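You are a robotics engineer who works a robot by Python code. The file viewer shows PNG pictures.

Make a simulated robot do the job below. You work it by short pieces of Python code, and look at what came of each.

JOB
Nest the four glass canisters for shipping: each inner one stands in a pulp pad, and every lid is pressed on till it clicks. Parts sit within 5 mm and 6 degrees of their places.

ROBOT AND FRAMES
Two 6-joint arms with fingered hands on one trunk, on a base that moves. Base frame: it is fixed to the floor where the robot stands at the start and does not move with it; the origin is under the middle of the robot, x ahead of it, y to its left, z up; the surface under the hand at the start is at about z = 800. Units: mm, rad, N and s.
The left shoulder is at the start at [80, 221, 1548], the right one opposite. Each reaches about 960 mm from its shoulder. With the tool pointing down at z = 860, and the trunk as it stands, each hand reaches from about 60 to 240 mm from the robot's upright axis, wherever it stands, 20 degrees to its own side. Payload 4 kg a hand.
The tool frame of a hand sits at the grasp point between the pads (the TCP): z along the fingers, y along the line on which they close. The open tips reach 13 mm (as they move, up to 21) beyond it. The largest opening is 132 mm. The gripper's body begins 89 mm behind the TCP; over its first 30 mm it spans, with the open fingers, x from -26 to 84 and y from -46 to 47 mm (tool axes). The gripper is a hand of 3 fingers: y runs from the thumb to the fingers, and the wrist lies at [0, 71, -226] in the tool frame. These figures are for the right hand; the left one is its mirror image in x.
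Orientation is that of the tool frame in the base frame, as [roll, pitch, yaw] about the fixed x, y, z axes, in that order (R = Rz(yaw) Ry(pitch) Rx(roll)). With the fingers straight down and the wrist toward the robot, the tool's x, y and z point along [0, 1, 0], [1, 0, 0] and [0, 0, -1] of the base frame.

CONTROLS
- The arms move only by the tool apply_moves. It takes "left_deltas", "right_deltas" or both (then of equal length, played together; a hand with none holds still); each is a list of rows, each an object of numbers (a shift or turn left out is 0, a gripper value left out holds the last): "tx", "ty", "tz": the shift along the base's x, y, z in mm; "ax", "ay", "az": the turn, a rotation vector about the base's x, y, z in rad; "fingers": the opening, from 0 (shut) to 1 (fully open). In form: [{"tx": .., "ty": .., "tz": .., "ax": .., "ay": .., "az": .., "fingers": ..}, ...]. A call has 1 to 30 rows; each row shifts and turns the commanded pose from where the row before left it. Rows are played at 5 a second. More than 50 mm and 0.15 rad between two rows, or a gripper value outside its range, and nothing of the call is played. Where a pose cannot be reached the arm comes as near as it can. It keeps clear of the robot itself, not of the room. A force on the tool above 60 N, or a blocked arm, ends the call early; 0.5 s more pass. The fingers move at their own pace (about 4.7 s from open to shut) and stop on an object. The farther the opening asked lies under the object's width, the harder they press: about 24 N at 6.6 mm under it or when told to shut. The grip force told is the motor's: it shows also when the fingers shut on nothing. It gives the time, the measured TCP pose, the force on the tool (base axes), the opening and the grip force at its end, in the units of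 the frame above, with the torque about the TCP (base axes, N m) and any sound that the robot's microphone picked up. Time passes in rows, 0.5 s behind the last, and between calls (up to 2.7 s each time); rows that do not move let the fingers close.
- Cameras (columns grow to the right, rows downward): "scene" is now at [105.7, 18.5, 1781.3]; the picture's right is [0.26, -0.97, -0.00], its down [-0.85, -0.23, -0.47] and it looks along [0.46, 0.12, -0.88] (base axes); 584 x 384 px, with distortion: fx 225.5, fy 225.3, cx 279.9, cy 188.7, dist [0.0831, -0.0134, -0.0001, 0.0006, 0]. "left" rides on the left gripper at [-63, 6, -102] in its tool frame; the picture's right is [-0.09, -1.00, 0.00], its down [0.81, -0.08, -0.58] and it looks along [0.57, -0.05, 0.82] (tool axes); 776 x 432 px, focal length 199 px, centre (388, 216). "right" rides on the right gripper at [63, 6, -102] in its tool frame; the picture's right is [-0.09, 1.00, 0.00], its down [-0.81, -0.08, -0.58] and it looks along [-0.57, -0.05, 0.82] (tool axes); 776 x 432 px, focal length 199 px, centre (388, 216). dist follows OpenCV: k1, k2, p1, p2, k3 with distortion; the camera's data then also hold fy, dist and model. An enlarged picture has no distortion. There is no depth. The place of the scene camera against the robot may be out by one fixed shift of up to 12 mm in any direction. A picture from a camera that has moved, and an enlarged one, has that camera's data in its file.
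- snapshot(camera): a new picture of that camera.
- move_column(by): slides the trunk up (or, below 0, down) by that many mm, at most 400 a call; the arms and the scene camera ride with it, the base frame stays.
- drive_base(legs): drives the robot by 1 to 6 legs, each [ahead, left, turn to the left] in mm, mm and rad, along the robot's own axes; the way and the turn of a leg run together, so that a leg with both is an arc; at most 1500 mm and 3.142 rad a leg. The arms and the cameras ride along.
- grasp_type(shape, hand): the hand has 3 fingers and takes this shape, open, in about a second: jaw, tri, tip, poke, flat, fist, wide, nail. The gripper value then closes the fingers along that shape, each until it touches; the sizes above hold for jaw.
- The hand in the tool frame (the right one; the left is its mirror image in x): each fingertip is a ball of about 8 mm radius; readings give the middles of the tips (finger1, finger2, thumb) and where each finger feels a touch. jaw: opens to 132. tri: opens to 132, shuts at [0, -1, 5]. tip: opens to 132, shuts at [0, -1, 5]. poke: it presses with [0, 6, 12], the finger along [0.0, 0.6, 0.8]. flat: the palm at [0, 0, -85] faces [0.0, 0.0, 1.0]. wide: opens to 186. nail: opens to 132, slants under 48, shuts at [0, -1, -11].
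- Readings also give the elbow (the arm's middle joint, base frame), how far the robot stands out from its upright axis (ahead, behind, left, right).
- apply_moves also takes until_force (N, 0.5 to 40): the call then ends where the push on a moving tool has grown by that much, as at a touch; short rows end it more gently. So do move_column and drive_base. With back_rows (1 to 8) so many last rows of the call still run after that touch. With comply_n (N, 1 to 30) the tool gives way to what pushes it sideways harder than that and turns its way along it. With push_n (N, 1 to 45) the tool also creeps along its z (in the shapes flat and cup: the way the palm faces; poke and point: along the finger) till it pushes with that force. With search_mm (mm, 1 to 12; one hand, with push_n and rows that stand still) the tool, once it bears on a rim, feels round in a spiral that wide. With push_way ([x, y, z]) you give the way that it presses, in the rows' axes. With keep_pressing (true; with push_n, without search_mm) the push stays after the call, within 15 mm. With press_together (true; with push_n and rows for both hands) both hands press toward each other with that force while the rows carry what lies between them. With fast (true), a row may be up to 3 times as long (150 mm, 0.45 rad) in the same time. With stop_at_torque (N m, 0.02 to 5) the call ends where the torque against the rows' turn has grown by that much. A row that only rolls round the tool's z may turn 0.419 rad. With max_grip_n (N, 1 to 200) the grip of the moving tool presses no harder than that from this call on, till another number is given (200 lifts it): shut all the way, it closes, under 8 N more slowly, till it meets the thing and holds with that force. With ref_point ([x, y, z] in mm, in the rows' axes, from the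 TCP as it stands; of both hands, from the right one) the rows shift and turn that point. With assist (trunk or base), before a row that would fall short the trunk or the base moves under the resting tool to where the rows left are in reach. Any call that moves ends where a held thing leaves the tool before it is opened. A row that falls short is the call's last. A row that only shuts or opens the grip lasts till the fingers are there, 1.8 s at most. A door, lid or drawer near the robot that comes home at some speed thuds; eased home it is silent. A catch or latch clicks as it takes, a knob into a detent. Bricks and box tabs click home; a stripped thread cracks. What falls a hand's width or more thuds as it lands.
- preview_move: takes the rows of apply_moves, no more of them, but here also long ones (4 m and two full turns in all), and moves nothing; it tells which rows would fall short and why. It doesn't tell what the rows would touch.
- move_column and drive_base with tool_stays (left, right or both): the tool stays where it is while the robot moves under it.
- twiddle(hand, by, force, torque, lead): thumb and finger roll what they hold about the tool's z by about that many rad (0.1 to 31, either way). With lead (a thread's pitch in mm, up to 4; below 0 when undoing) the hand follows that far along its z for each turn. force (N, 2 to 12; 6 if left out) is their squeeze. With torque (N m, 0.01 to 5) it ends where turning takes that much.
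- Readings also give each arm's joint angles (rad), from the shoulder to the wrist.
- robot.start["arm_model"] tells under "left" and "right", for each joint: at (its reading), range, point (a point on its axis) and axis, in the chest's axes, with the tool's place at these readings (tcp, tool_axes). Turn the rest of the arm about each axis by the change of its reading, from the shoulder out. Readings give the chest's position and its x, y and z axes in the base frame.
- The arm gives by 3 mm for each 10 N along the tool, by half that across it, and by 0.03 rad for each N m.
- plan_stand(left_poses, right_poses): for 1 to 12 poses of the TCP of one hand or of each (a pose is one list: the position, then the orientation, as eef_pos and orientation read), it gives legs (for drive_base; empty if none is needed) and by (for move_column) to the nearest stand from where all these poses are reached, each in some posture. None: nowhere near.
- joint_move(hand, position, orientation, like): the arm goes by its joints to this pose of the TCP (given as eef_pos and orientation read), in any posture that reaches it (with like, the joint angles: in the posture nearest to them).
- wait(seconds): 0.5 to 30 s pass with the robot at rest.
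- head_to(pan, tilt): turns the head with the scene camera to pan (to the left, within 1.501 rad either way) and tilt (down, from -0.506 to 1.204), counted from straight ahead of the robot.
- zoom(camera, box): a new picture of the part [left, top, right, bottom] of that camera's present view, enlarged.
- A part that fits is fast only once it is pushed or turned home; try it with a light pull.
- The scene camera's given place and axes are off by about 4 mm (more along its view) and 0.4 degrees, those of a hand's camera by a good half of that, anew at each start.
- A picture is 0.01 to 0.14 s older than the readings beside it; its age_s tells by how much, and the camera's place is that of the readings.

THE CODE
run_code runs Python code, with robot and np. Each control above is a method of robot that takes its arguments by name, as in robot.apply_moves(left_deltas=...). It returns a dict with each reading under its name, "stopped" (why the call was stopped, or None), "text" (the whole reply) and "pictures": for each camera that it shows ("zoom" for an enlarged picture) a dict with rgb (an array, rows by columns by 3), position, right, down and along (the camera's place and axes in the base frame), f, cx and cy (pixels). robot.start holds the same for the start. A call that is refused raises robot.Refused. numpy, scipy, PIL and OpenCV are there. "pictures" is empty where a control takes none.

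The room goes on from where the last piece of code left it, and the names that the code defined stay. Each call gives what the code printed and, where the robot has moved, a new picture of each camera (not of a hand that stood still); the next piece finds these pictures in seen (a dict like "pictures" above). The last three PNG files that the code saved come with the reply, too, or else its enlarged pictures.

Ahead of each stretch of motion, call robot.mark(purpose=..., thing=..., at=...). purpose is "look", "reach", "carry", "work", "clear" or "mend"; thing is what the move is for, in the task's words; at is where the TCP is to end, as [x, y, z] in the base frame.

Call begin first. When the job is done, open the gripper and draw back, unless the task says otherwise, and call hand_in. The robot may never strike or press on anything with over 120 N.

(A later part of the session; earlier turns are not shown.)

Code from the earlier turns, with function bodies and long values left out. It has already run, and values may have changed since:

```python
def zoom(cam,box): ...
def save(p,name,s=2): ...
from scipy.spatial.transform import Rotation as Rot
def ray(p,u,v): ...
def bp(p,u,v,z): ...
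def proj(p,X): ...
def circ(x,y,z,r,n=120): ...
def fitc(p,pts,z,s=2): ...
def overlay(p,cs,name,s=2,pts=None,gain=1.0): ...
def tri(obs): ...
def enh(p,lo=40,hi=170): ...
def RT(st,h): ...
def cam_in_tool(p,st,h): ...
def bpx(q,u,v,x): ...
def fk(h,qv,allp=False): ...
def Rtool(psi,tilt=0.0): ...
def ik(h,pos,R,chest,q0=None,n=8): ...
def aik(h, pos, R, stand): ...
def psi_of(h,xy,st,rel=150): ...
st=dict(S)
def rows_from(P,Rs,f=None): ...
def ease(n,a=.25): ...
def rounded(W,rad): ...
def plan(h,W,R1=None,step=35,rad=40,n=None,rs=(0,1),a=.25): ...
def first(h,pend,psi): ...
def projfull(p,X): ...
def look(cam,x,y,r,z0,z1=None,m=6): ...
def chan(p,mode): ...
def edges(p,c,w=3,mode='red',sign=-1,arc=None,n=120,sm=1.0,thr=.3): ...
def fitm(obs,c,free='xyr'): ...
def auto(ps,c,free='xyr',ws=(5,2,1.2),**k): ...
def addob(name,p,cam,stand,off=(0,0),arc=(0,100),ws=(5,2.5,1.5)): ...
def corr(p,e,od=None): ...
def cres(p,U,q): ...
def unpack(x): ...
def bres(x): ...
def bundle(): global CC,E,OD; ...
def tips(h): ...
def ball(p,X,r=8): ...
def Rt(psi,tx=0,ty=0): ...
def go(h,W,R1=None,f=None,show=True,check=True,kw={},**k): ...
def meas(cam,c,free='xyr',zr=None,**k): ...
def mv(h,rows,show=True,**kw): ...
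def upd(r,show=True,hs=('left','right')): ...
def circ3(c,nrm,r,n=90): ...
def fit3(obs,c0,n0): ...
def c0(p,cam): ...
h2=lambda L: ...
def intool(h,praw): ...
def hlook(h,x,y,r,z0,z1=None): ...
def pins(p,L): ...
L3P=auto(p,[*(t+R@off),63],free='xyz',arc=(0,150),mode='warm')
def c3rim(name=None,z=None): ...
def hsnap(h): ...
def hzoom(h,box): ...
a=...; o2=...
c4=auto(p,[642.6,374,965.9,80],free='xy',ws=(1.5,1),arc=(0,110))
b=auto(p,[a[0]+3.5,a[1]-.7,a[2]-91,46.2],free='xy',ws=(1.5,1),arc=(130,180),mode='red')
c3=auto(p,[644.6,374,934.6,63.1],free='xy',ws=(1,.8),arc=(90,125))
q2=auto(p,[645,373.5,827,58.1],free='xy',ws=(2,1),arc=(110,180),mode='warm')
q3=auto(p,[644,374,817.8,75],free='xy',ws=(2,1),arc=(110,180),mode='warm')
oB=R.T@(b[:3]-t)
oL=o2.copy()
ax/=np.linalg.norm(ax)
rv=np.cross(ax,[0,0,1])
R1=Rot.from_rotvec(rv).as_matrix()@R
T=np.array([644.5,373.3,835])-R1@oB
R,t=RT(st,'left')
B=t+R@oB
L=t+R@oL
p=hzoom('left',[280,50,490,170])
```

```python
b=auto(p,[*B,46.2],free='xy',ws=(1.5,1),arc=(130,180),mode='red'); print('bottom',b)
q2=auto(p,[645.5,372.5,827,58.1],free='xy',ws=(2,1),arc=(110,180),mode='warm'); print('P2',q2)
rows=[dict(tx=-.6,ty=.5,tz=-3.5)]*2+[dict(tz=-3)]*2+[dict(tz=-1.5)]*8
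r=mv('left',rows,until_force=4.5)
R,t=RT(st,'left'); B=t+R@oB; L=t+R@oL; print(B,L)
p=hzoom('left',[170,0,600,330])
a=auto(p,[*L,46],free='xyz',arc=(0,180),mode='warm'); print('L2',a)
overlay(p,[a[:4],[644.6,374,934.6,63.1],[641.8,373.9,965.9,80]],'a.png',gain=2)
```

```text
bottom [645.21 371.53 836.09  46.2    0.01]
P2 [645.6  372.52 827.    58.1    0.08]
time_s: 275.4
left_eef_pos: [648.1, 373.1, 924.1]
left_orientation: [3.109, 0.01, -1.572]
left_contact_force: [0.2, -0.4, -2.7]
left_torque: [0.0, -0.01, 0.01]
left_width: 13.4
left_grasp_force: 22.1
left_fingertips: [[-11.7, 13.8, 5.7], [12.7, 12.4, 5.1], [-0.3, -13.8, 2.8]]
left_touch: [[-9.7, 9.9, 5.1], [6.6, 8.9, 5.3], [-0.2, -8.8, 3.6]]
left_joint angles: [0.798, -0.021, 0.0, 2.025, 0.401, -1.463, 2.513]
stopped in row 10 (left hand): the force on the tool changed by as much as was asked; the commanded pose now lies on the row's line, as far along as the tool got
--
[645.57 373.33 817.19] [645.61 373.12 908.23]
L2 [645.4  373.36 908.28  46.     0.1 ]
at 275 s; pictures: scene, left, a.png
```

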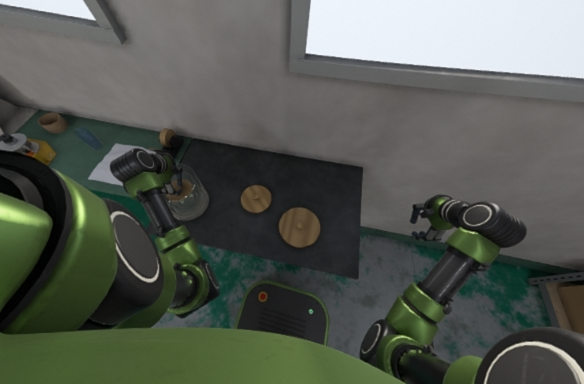

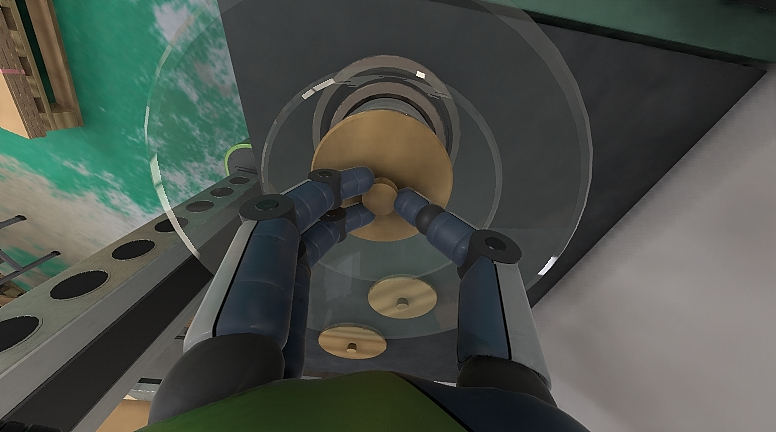

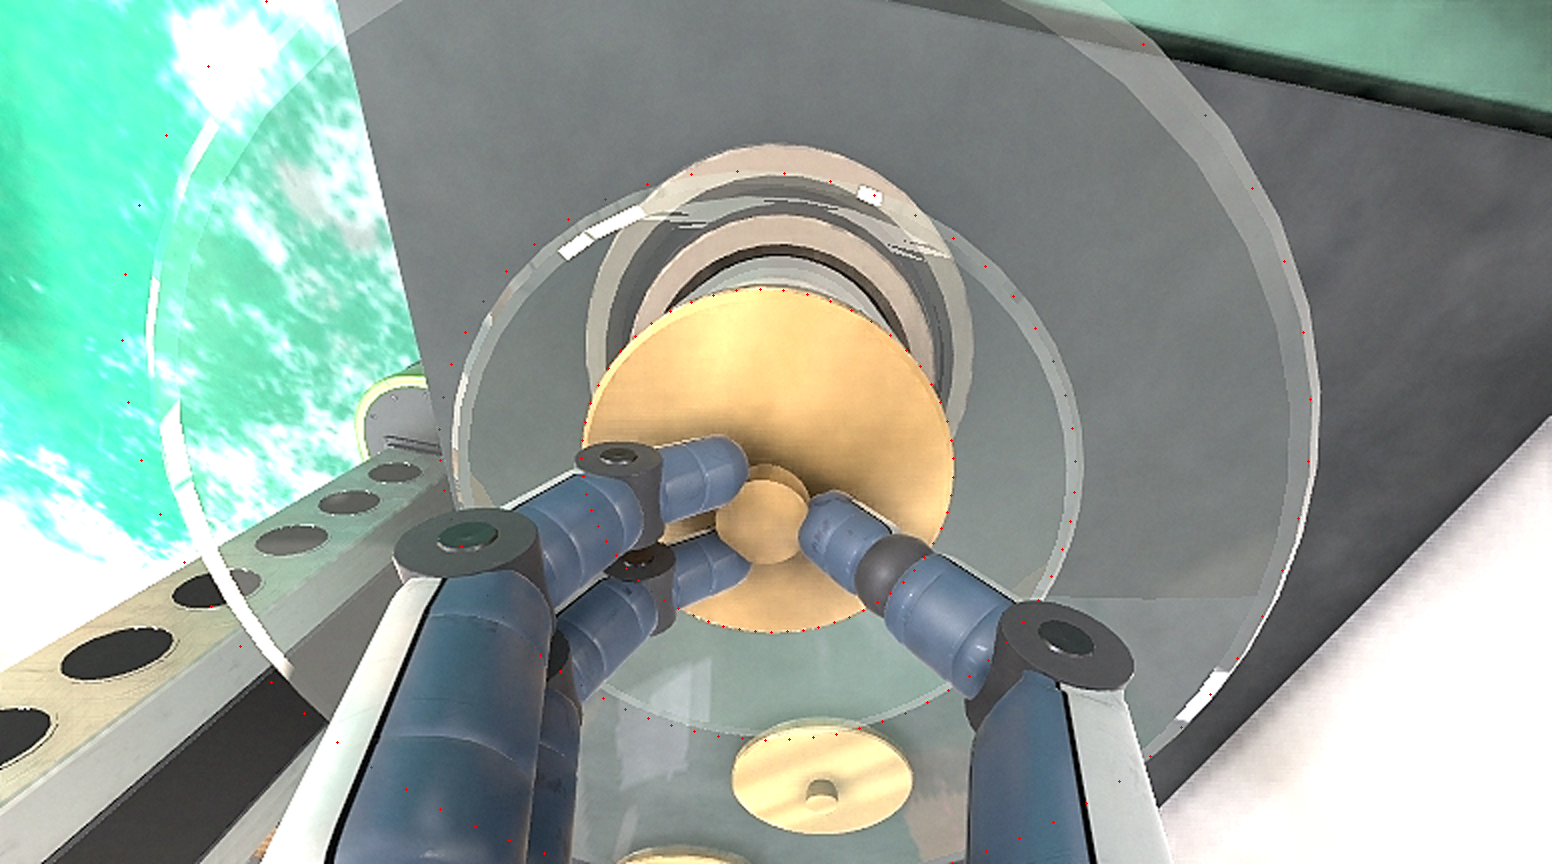

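```python
c3=auto(p,[646.5,374,934,63.1],free='xyz',ws=(1.5,1,.8),arc=(60,125)); print('c3',c3)
U=h2([(1320,400),(1313,480),(1283,590),(1230,690),(1290,255),(1255,170),(1200,90),(1130,22),(145,330),(152,260),(175,185),(210,125),(160,430),(175,495),(215,600),(280,678)])
c4,e=fitm([(p,U)],[644,374,965,80],'xyz'); print('c4',c4,e)
U=h2([(1082,460),(1076,530),(1052,600),(1068,380),(1040,320),(990,258),(452,420),(462,360),(487,315),(540,250),(455,490),(700,728),(880,718),(620,698),(940,694)])
c3b,e=fitm([(p,U)],[646,374,934,63.1],'xyz'); print('c3',c3b,e)
robot.mark(purpose='clear',thing='second canister',at=[648,373,1000])
r=mv('left',[dict(fingers=32/132),{}])
p=hzoom('left',[170,0,600,330])
a=auto(p,a[:4],free='xyz',arc=(0,180),mode='warm'); print('L2',a)
overlay(p,[a[:4],c3b[:4],c4[:4]],'b.png',gain=2)
print(L3P)
R1=Rt(143); T=np.array([698,103.7,812.3])-R1@np.array([1,2.4,15.9])+[0,0,20]
R,t=RT(st,'left')
W=[[t[0],t[1],1025],[690,150,1000],T]
P,Rs=plan('left',W,R1,rad=45,n=22,rs=(.12,.8),a=.3); print(P.round(0))
print(robot.preview_move(left_deltas=rows_from(P,Rs))['text'])
```

```text
c3 [646.41 374.13 933.69  63.1    0.03]
c4 [643.59 373.5  965.48  80.  ] 0.26180801678106036
c3 [646.15 374.47 933.26  63.1 ] 0.14664711661566798
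time_s: 276.9
left_eef_pos: [647.2, 371.9, 926.4]
left_orientation: [3.11, 0.012, -1.572]
left_contact_force: [-1.9, 0.1, 2.7]
left_mean force: [-0.37, 0.31, -0.14]
left_torque: [-0.06, -0.06, -0.01]
left_width: 33.8
left_grasp_force: 0.0
left_fingertips: [[-11.3, 23.5, 5.2], [12.1, 23.5, 5.4], [-0.8, -27.4, 3.5]]
left_touch: [-, -, [4.3, -28.1, 13.8]]
left_joint angles: [0.796, -0.024, 0.0, 2.03, 0.401, -1.463, 2.513]
--
L2 [645.36 373.01 909.41  46.     0.1 ]
[697.98 103.68 813.07  63.     0.01]
[[ 647.  372.  926.]
 [ 647.  372.  929.]
 [ 647.  372.  935.]
 [ 647.  372.  947.]
 [ 647.  372.  962.]
 [ 647.  372.  982.]
 [ 648.  366. 1006.]
 [ 653.  342. 1020.]
 [ 659.  313. 1018.]
 [ 664.  284. 1015.]
 [ 670.  256. 1012.]
 [ 675.  227. 1009.]
 [ 681.  198. 1005.]
 [ 686.  170.  998.]
 [ 691.  148.  980.]
 [ 693.  135.  953.]
 [ 695.  127.  925.]
 [ 697.  120.  902.]
 [ 698.  114.  882.]
 [ 699.  109.  867.]
 [ 700.  106.  857.]
 [ 700.  104.  850.]
 [ 701.  103.  848.]]
every row is in reach
left fingertips at the last pose, as now bent (base frame): [[689.0, 128.0, 842.0], [674.0, 109.0, 842.0], [722.0, 88.0, 843.0]]
at 277 s; pictures: scene, left, b.png
```

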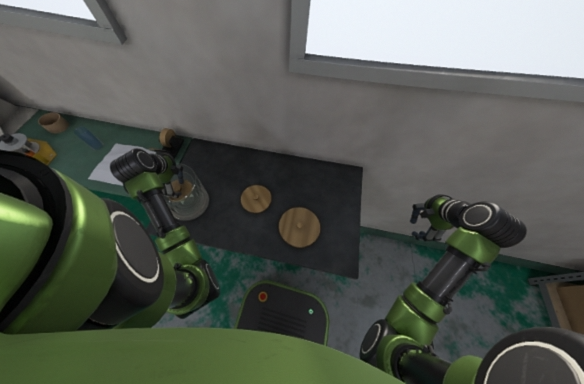

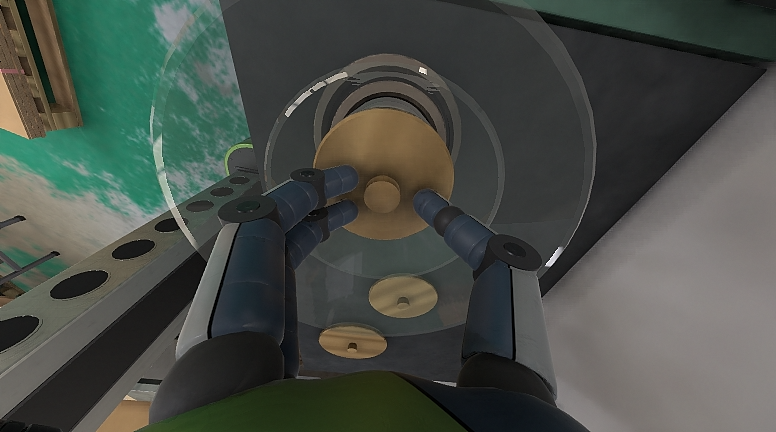

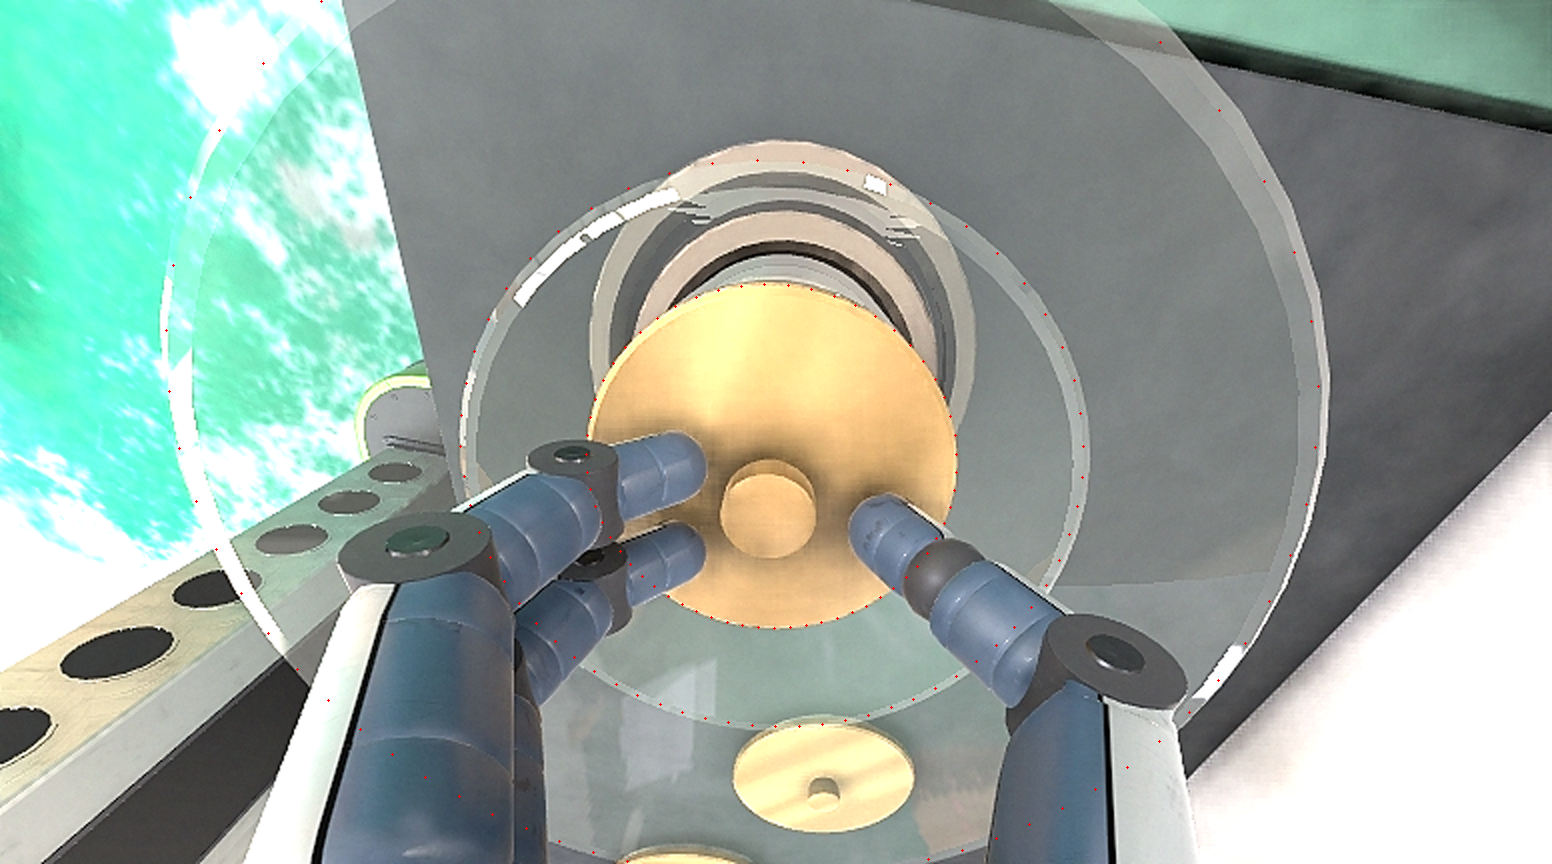

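```python
robot.mark(purpose='reach',thing='third lid',at=[float(T[0]),float(T[1]),828])
r=go('left',W,R1,rad=45,n=22,rs=(.12,.8),a=.3)
p=hlook('left',698,103.7,69,805,827); a=auto(p,[698,103.7,812.5,63],free='xyz',arc=(0,180),mode='warm'); R,t=RT(st,'left'); print(a,R.T@(a[:3]-t))
overlay(p,[a[:4]],'a.png',gain=1.5)
s=corr(look('scene',642,374,90,800,970),E['scene'])
overlay(s,[[640.3,375.8,963.3,80]],'c.png',gain=1.6)
```

```text
time_s: 282.5
left_eef_pos: [700.3, 104.6, 846.1]
left_orientation: [3.136, -0.001, -2.211]
left_contact_force: [0.3, 0.8, 0.8]
left_torque: [0.0, 0.04, 0.01]
left_width: 32.0
left_grasp_force: 0.1
left_fingertips: [[-11.3, 23.5, 5.2], [12.1, 23.5, 5.4], [-0.3, -25.6, 3.3]]
left_joint angles: [0.117, -0.124, 0.0, 1.894, 0.428, -1.213, 2.454]
--
[697.84 105.   810.71  63.     0.1 ] [ 1.11  2.02 35.41]
at 282 s; pictures: scene, left, a.png, c.png
```

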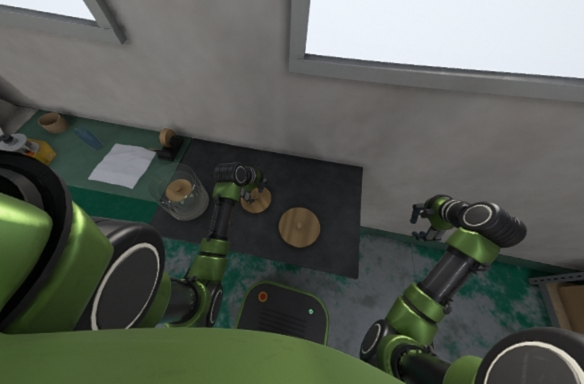

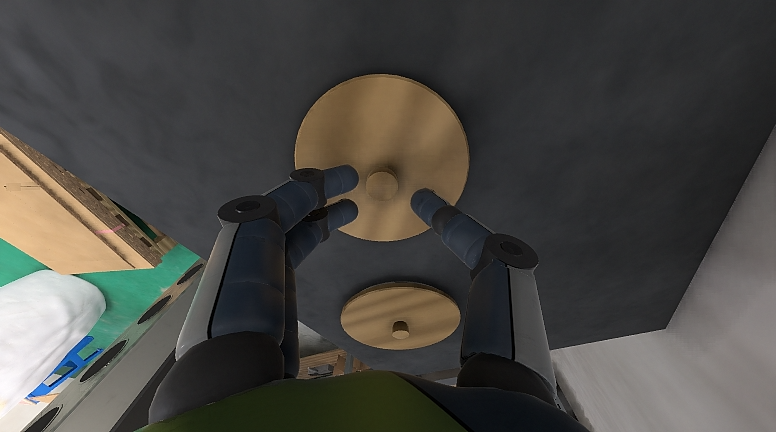

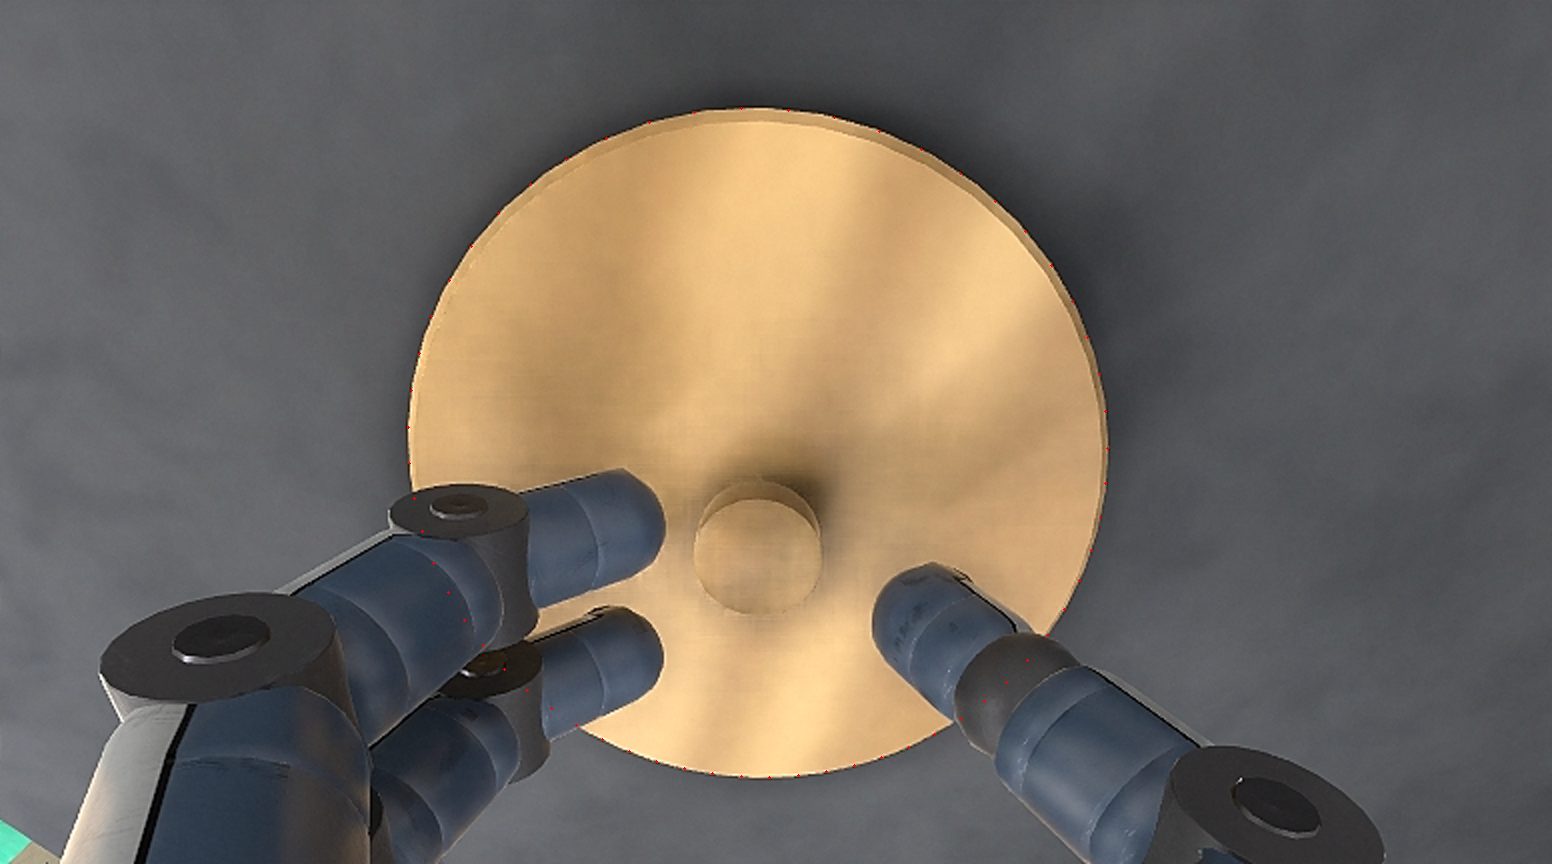

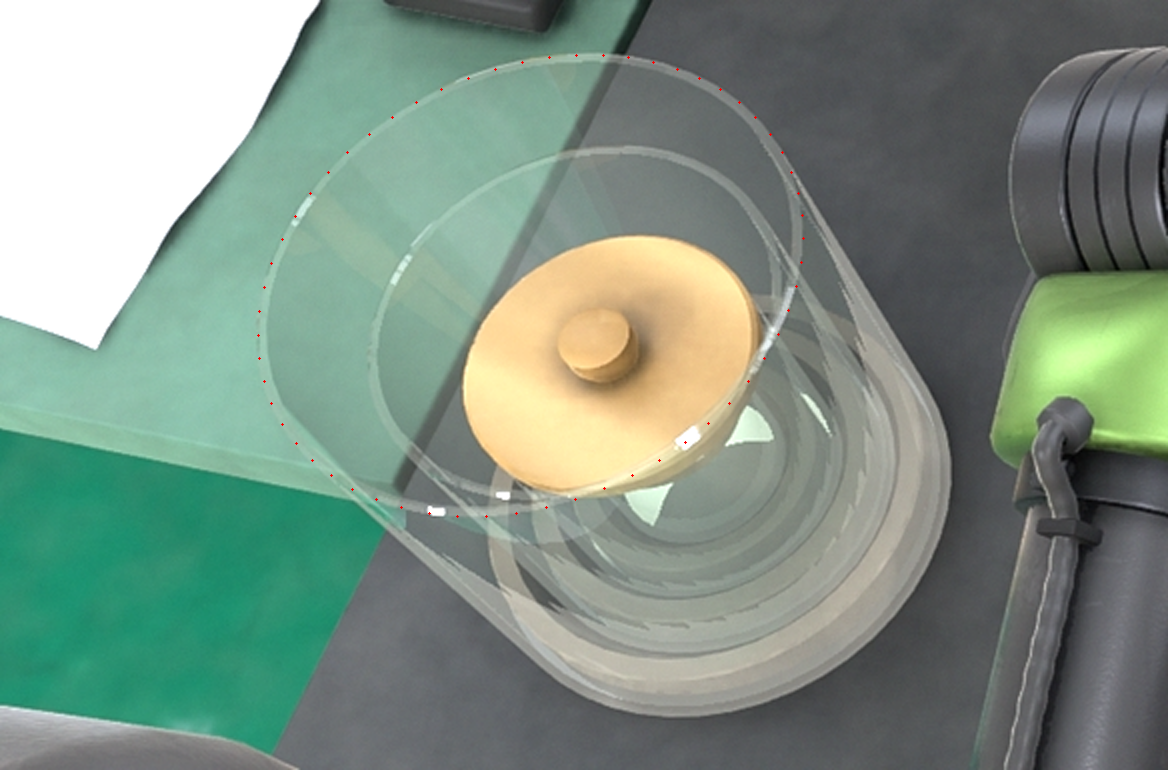

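```python
def lidfit(rr,o_):
    R,t=RT(st,'left'); c=t+R@o_
    p=hlook('left',c[0],c[1],rr+8,c[2]-25,c[2]+14); a=auto(p,np.r_[c,rr],free='xyz',arc=(0,180),mode='warm'); return p,a,R.T@(a[:3]-t)
R,t=RT(st,'left'); o=R.T@(a[:3]-t); d=R@(o-np.array([1,2.4,15.9])); print(d)
rows=[dict(tx=d[0]/3,ty=d[1]/3,tz=-4.5)]*3+[dict(tz=(d[2]+13.5)/3)]*3
r=mv('left',rows,until_force=2.5)
p,a,o=lidfit(63,np.array([1,2.4,15.9])); print(a,o)
assert abs(o[0]-1)<1.3 and abs(o[2]-15.9)<1.4
r=mv('left',[dict(fingers=0),{},{},{}],max_grip_n=16)
p,a,o=lidfit(63,o); print(a,o)
assert abs(o[0]-.8)<1.3 and abs(o[2]-15.9)<1.4 and st['left_grasp_force']>12
R,t=RT(st,'left')
R1=Rt(180); T=np.array([645.5,374.2,0])-R1@np.array([o[0],o[1],0]); T[2]=1008
robot.mark(purpose='carry',thing='third lid',at=[float(T[0]),float(T[1]),956])
r=go('left',[[t[0]-2,t[1]+8,940],[676,225,1018],T],R1,rad=60,n=22,rs=(.3,1),a=.3)
p,a,o=lidfit(63,o); print(a,o)
p=hzoom('left',[235,20,535,290])
overlay(p,[a[:4],[643,373.7,965.7,80],[645.5,374.2,934,63.1]],'a.png',gain=2)
s=corr(look('scene',642,374,90,900,1010),E['scene'])
overlay(s,[[640.3,375.8,963.3,80],[a[0]-2.5,a[1]+2,a[2]-2,63]],'c.png',gain=1.6)
```

```text
[  0.14  -0.27 -19.51]
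time_s: 284.6
left_eef_pos: [700.6, 103.2, 829.1]
left_orientation: [3.136, -0.001, -2.211]
left_contact_force: [1.8, -0.3, 0.3]
left_torque: [-0.02, -0.02, 0.0]
left_width: 32.0
left_grasp_force: 0.1
left_fingertips: [[-11.3, 23.5, 5.2], [12.1, 23.5, 5.4], [-0.3, -25.6, 3.3]]
left_joint angles: [0.115, -0.126, 0.0, 1.841, 0.436, -1.164, 2.429]
stopped in row 6 (left hand): the force on the tool changed by as much as was asked; the commanded pose now lies on the row's line, as far along as the tool got
--
[697.57 103.87 812.55  63.     0.1 ] [ 1.26  2.74 16.57]
time_s: 286.6
left_eef_pos: [700.3, 102.8, 828.7]
left_orientation: [3.136, -0.001, -2.211]
left_contact_force: [-1.2, 0.8, 0.3]
left_mean force: [0.05, -0.02, 1.57]
left_torque: [0.03, 0.04, -0.03]
left_width: 12.9
left_grasp_force: 16.1
left_fingertips: [[-11.3, 14.5, 4.7], [12.2, 13.5, 4.9], [-0.1, -14.1, 4.2]]
left_touch: [[-8.5, 10.7, 4.4], [8.6, 10.0, 4.9], [-0.4, -8.1, 3.6]]
left_joint angles: [0.113, -0.126, 0.0, 1.84, 0.435, -1.162, 2.431]
--
[697.39 103.9  812.57  63.     0.01] [ 0.85  2.9  16.15]
time_s: 291.3
left_eef_pos: [650.2, 377.0, 1007.3]
left_orientation: [-3.138, -0.002, -1.582]
left_contact_force: [-0.4, 0.0, 0.1]
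left_torque: [0.01, 0.0, 0.02]
left_width: 12.8
left_grasp_force: 15.6
left_fingertips: [[-11.3, 14.5, 4.7], [12.2, 13.5, 4.9], [-0.1, -14.1, 4.2]]
left_touch: [[-8.0, 11.6, 4.7], [8.3, 10.1, 4.6], [-0.6, -7.9, 4.2]]
left_joint angles: [0.824, 0.079, 0.0, 2.169, 0.449, -1.676, 2.594]
--
[647.95 376.04 991.22  63.     0.11] [ 0.95  2.3  16.07]
at 291 s; pictures: scene, left, a.png, c.png
```

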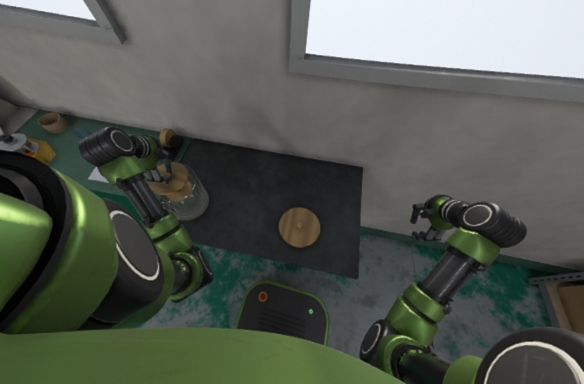

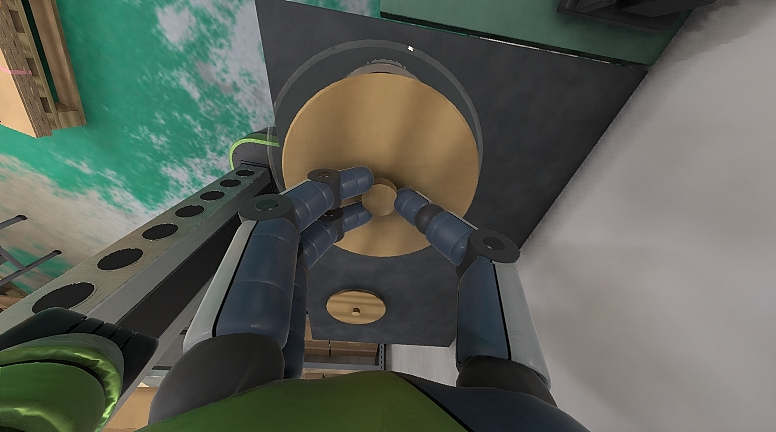

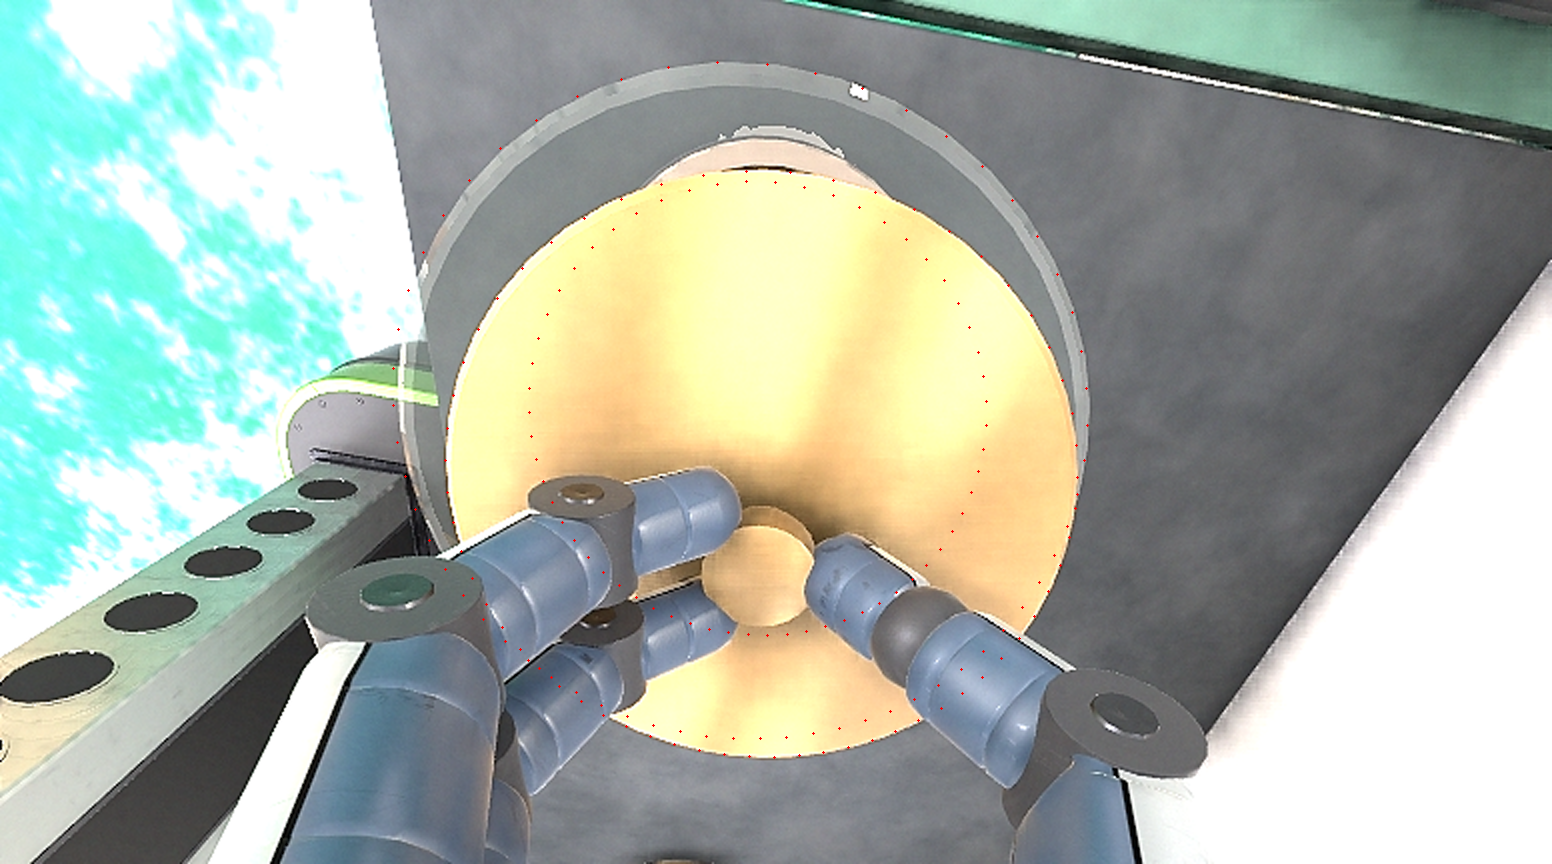

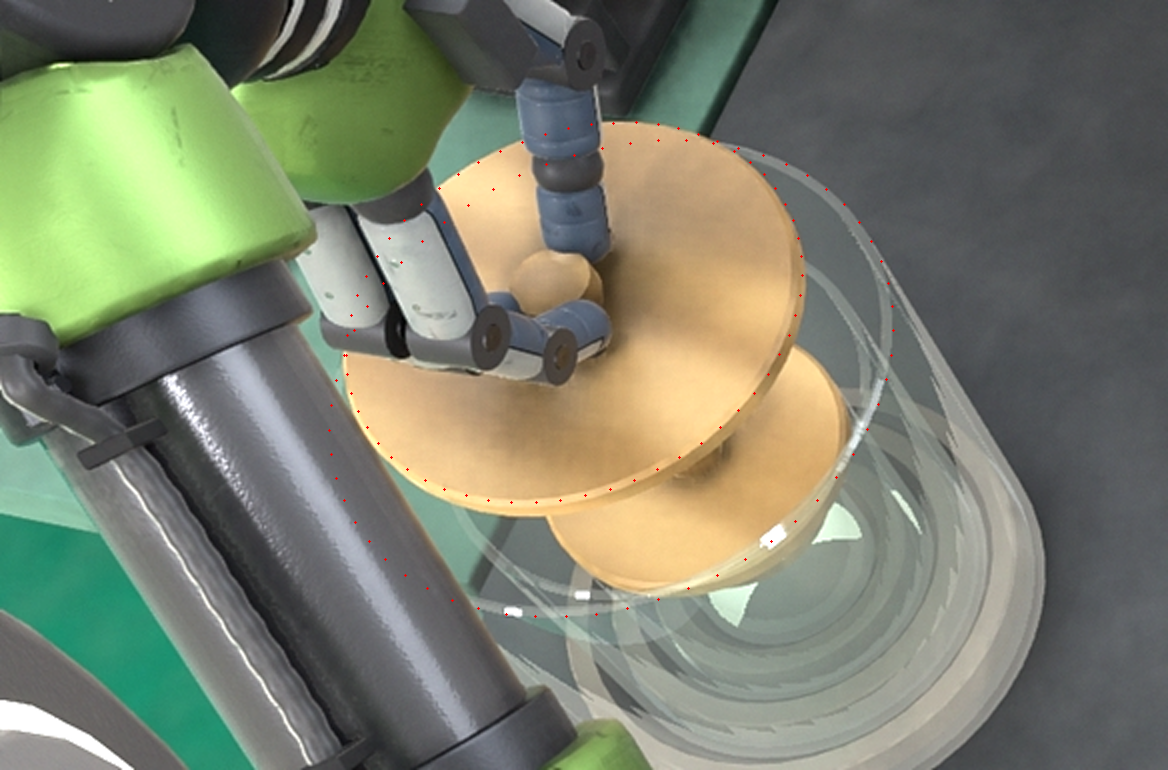

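```python
c4=auto(p,[643.8,373.6,965.7,80],free='xyz',ws=(1.5,1),arc=(90,180),sign=0); print('c4',c4)
c4=auto(p,[643.8,373.6,965.5,80],free='xy',ws=(1.5,1),arc=(100,165)); print('c4',c4)
tg=c4[:2]+[2.7,.5]; d=tg-a[:2]; print(d); assert np.linalg.norm(d)<4.5
R,t=RT(st,'left')
r=go('left',[t+[d[0],d[1],-39]],None,n=6)
p,a,o=lidfit(63,o); print(a,o)
p=hzoom('left',[205,0,565,300])
c4=auto(p,[643.8,373.6,965.5,80],free='xy',ws=(2,1),arc=(100,160)); print('c4',c4)
overlay(p,[a[:4],c4[:4],[c4[0]+2.7,c4[1]+.5,933.7,63.1]],'a.png',gain=2)
s=corr(look('scene',642,374,80,920,970),E['scene'])
overlay(s,[[640.3,375.8,963.3,80],[a[0]-3,a[1]+2,a[2]-2,63],[a[0]-3,a[1]+2,931.8,63.1]],'c.png',gain=1.6)
```

```text
c4 [643.65 373.89 964.82  80.     0.02]
c4 [643.62 373.68 965.5   80.     0.1 ]
[-1.63 -1.86]
time_s: 293.0
left_eef_pos: [647.5, 374.3, 970.0]
left_orientation: [-3.133, -0.001, -1.572]
left_contact_force: [-0.1, 0.0, -0.7]
left_torque: [-0.01, 0.01, 0.01]
left_width: 12.8
left_grasp_force: 16.3
left_fingertips: [[-11.3, 14.5, 4.7], [12.2, 13.5, 4.9], [-0.1, -14.1, 4.2]]
left_touch: [[-7.7, 10.5, 4.9], [7.6, 9.6, 5.0], [-0.5, -7.5, 3.9]]
left_joint angles: [0.824, 0.012, 0.0, 2.119, 0.443, -1.562, 2.55]
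--
[645.42 373.39 953.93  63.     0.12] [ 0.89  2.21 16.06]
c4 [643.56 373.28 965.5   80.     0.05]
at 293 s; pictures: scene, left, a.png, c.png
```

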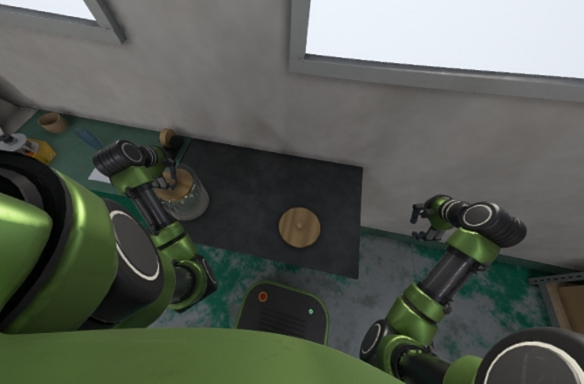

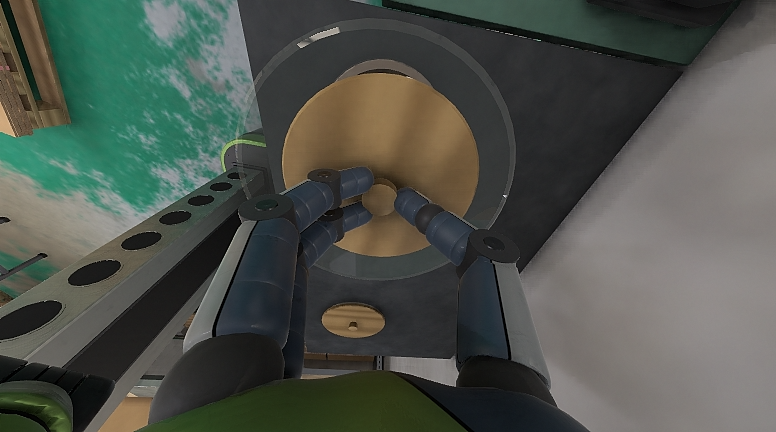

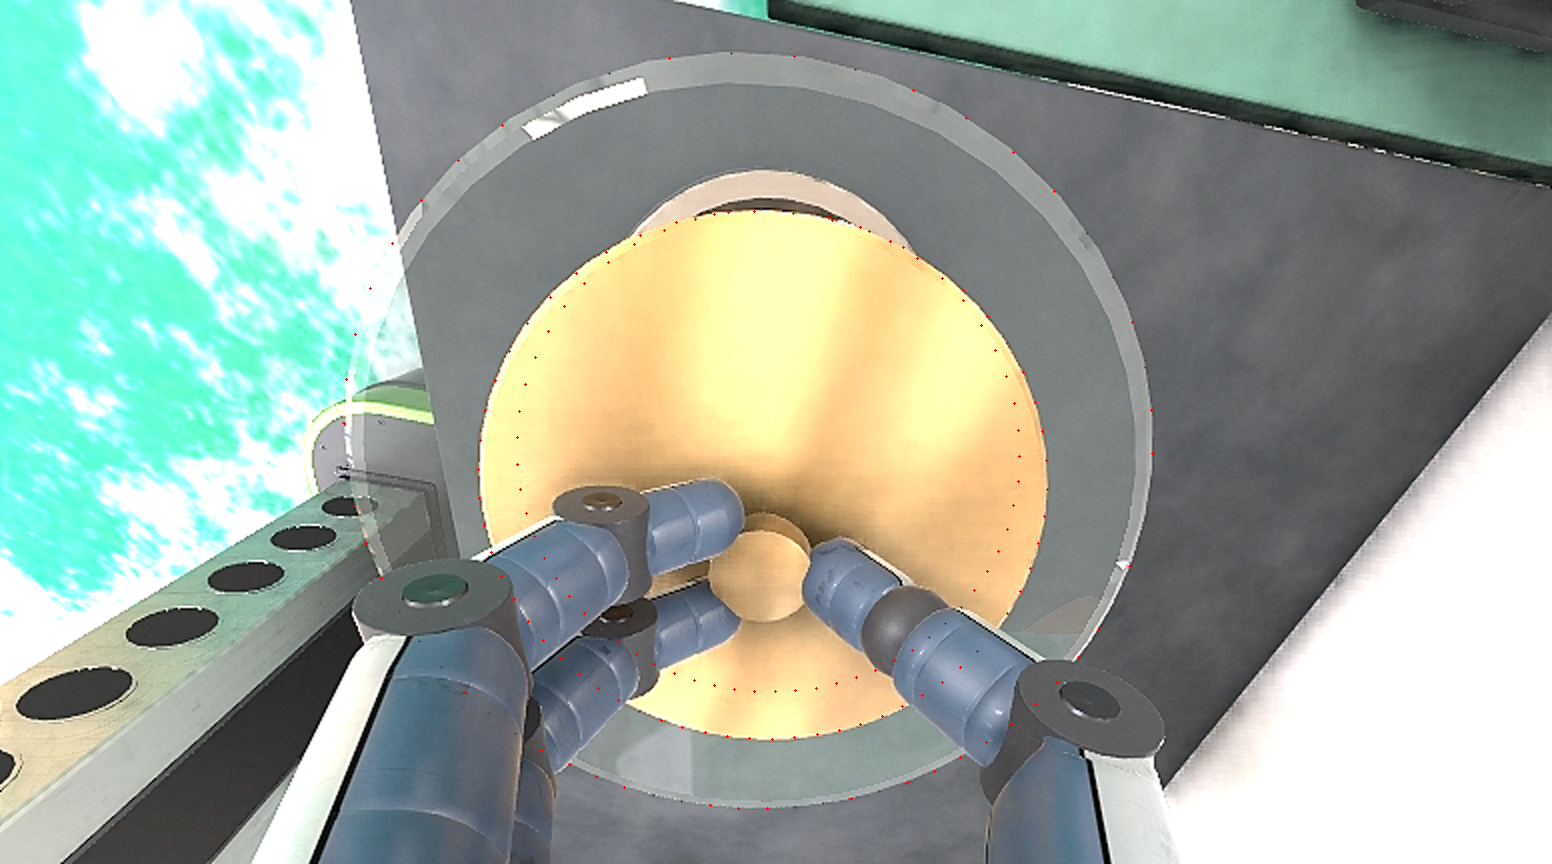

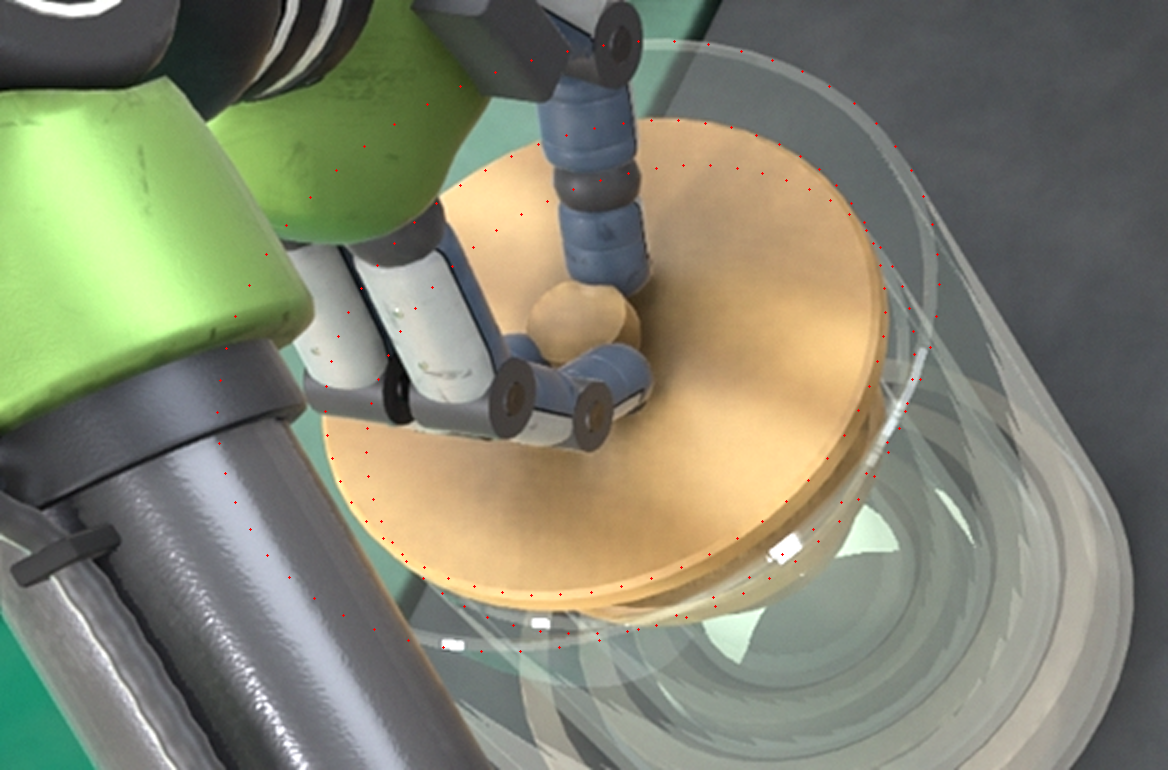

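```python
robot.mark(purpose='work',thing='third lid',at=[648,374.6,955])
r=mv('left',[dict(tx=.3,ty=.15,tz=-2.5)]*2+[dict(tz=-1.5)]*9,until_force=5)
p,a,o=lidfit(63,o); print(a,o)
p=hzoom('left',[195,0,575,310])
c4=auto(p,[643.8,373.6,965.5,80],free='xyz',ws=(2,1),arc=(60,160)); print('c4',c4)
overlay(p,[a[:4],c4[:4]],'a.png',gain=2)
```

```text
time_s: 295.5
left_eef_pos: [648.9, 374.1, 956.5]
left_orientation: [-3.137, -0.001, -1.572]
left_contact_force: [0.3, 0.0, 0.6]
left_torque: [-0.01, 0.04, 0.01]
left_width: 12.9
left_grasp_force: 16.4
left_fingertips: [[-11.3, 14.5, 4.7], [12.2, 13.5, 4.9], [-0.1, -14.1, 4.2]]
left_touch: [[-8.6, 10.9, 4.9], [7.7, 9.6, 5.4], [-0.2, -8.8, 3.8]]
left_joint angles: [0.822, 0.002, 0.0, 2.093, 0.442, -1.529, 2.534]
stopped in row 10 (left hand): the force on the tool changed by as much as was asked; the commanded pose now lies on the row's line, as far along as the tool got
--
[646.13 373.32 940.39  63.     0.01] [ 0.77  2.84 16.1 ]
c4 [643.43 372.87 964.78  80.     0.07]
at 295 s; pictures: scene, left, a.png
```

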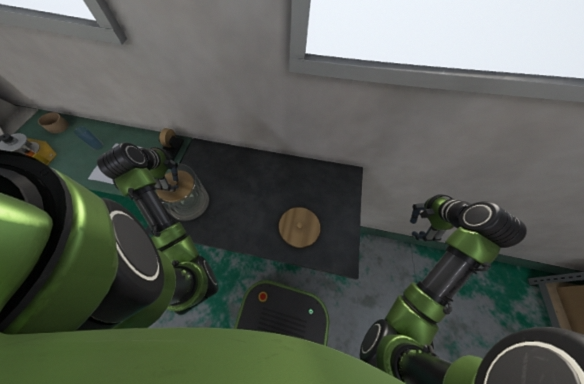

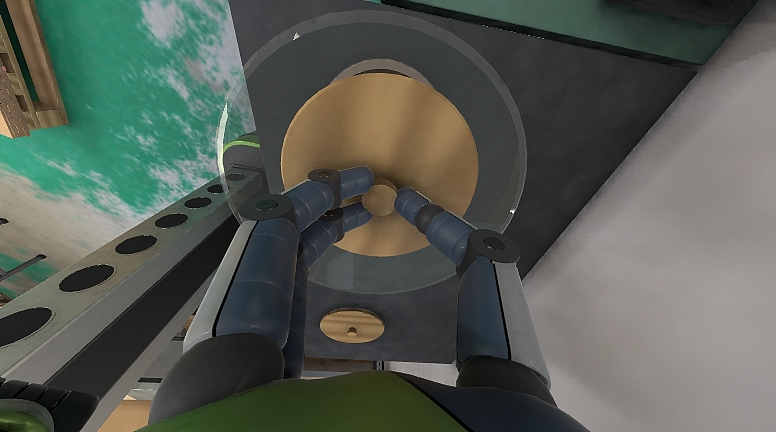

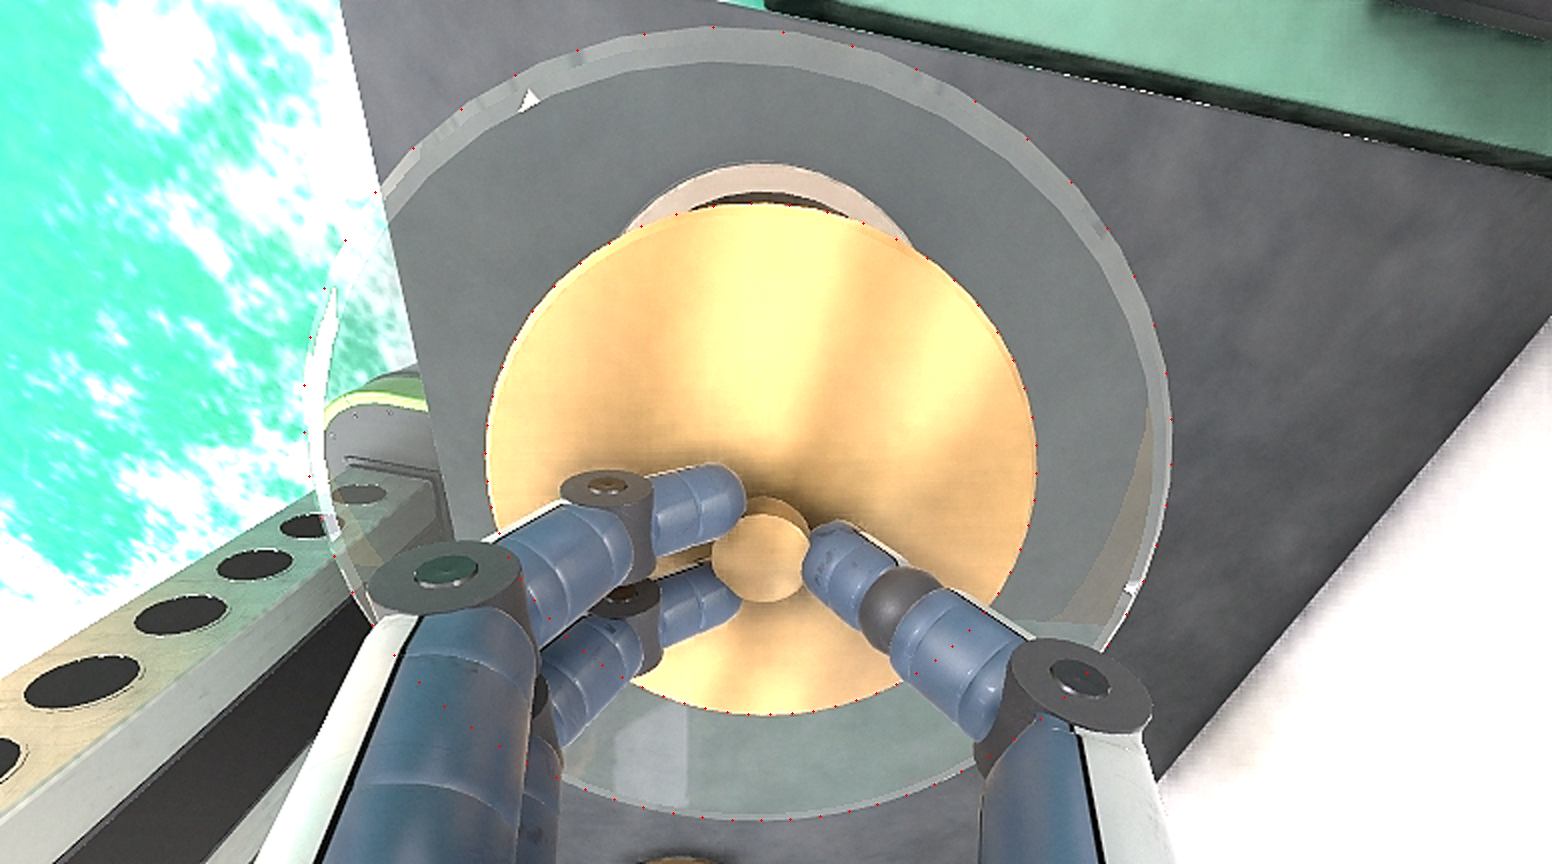

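```python
r=mv('left',[{}]*5,push_n=20)
p,a,o=lidfit(63,o); print(a,o)
```

```text
time_s: 296.6
left_eef_pos: [649.7, 374.9, 956.8]
left_orientation: [-3.13, 0.006, -1.572]
left_contact_force: [-2.1, 0.5, 17.9]
left_mean force: [-0.57, 0.15, 11.39]
left_torque: [0.0, 0.17, 0.0]
left_width: 13.2
left_grasp_force: 16.2
left_fingertips: [[-11.3, 14.5, 4.7], [12.2, 13.5, 4.9], [-0.1, -14.1, 4.2]]
left_touch: [[-9.2, 12.2, 8.9], [9.5, 9.9, 6.9], [0.9, -10.4, 6.4]]
left_joint angles: [0.82, 0.0, 0.0, 2.084, 0.44, -1.513, 2.529]
heard: snap
--
[647.   374.29 940.91  63.     0.  ] [ 0.71  2.89 15.85]
at 297 s; pictures: scene, 562_zoom.png
```

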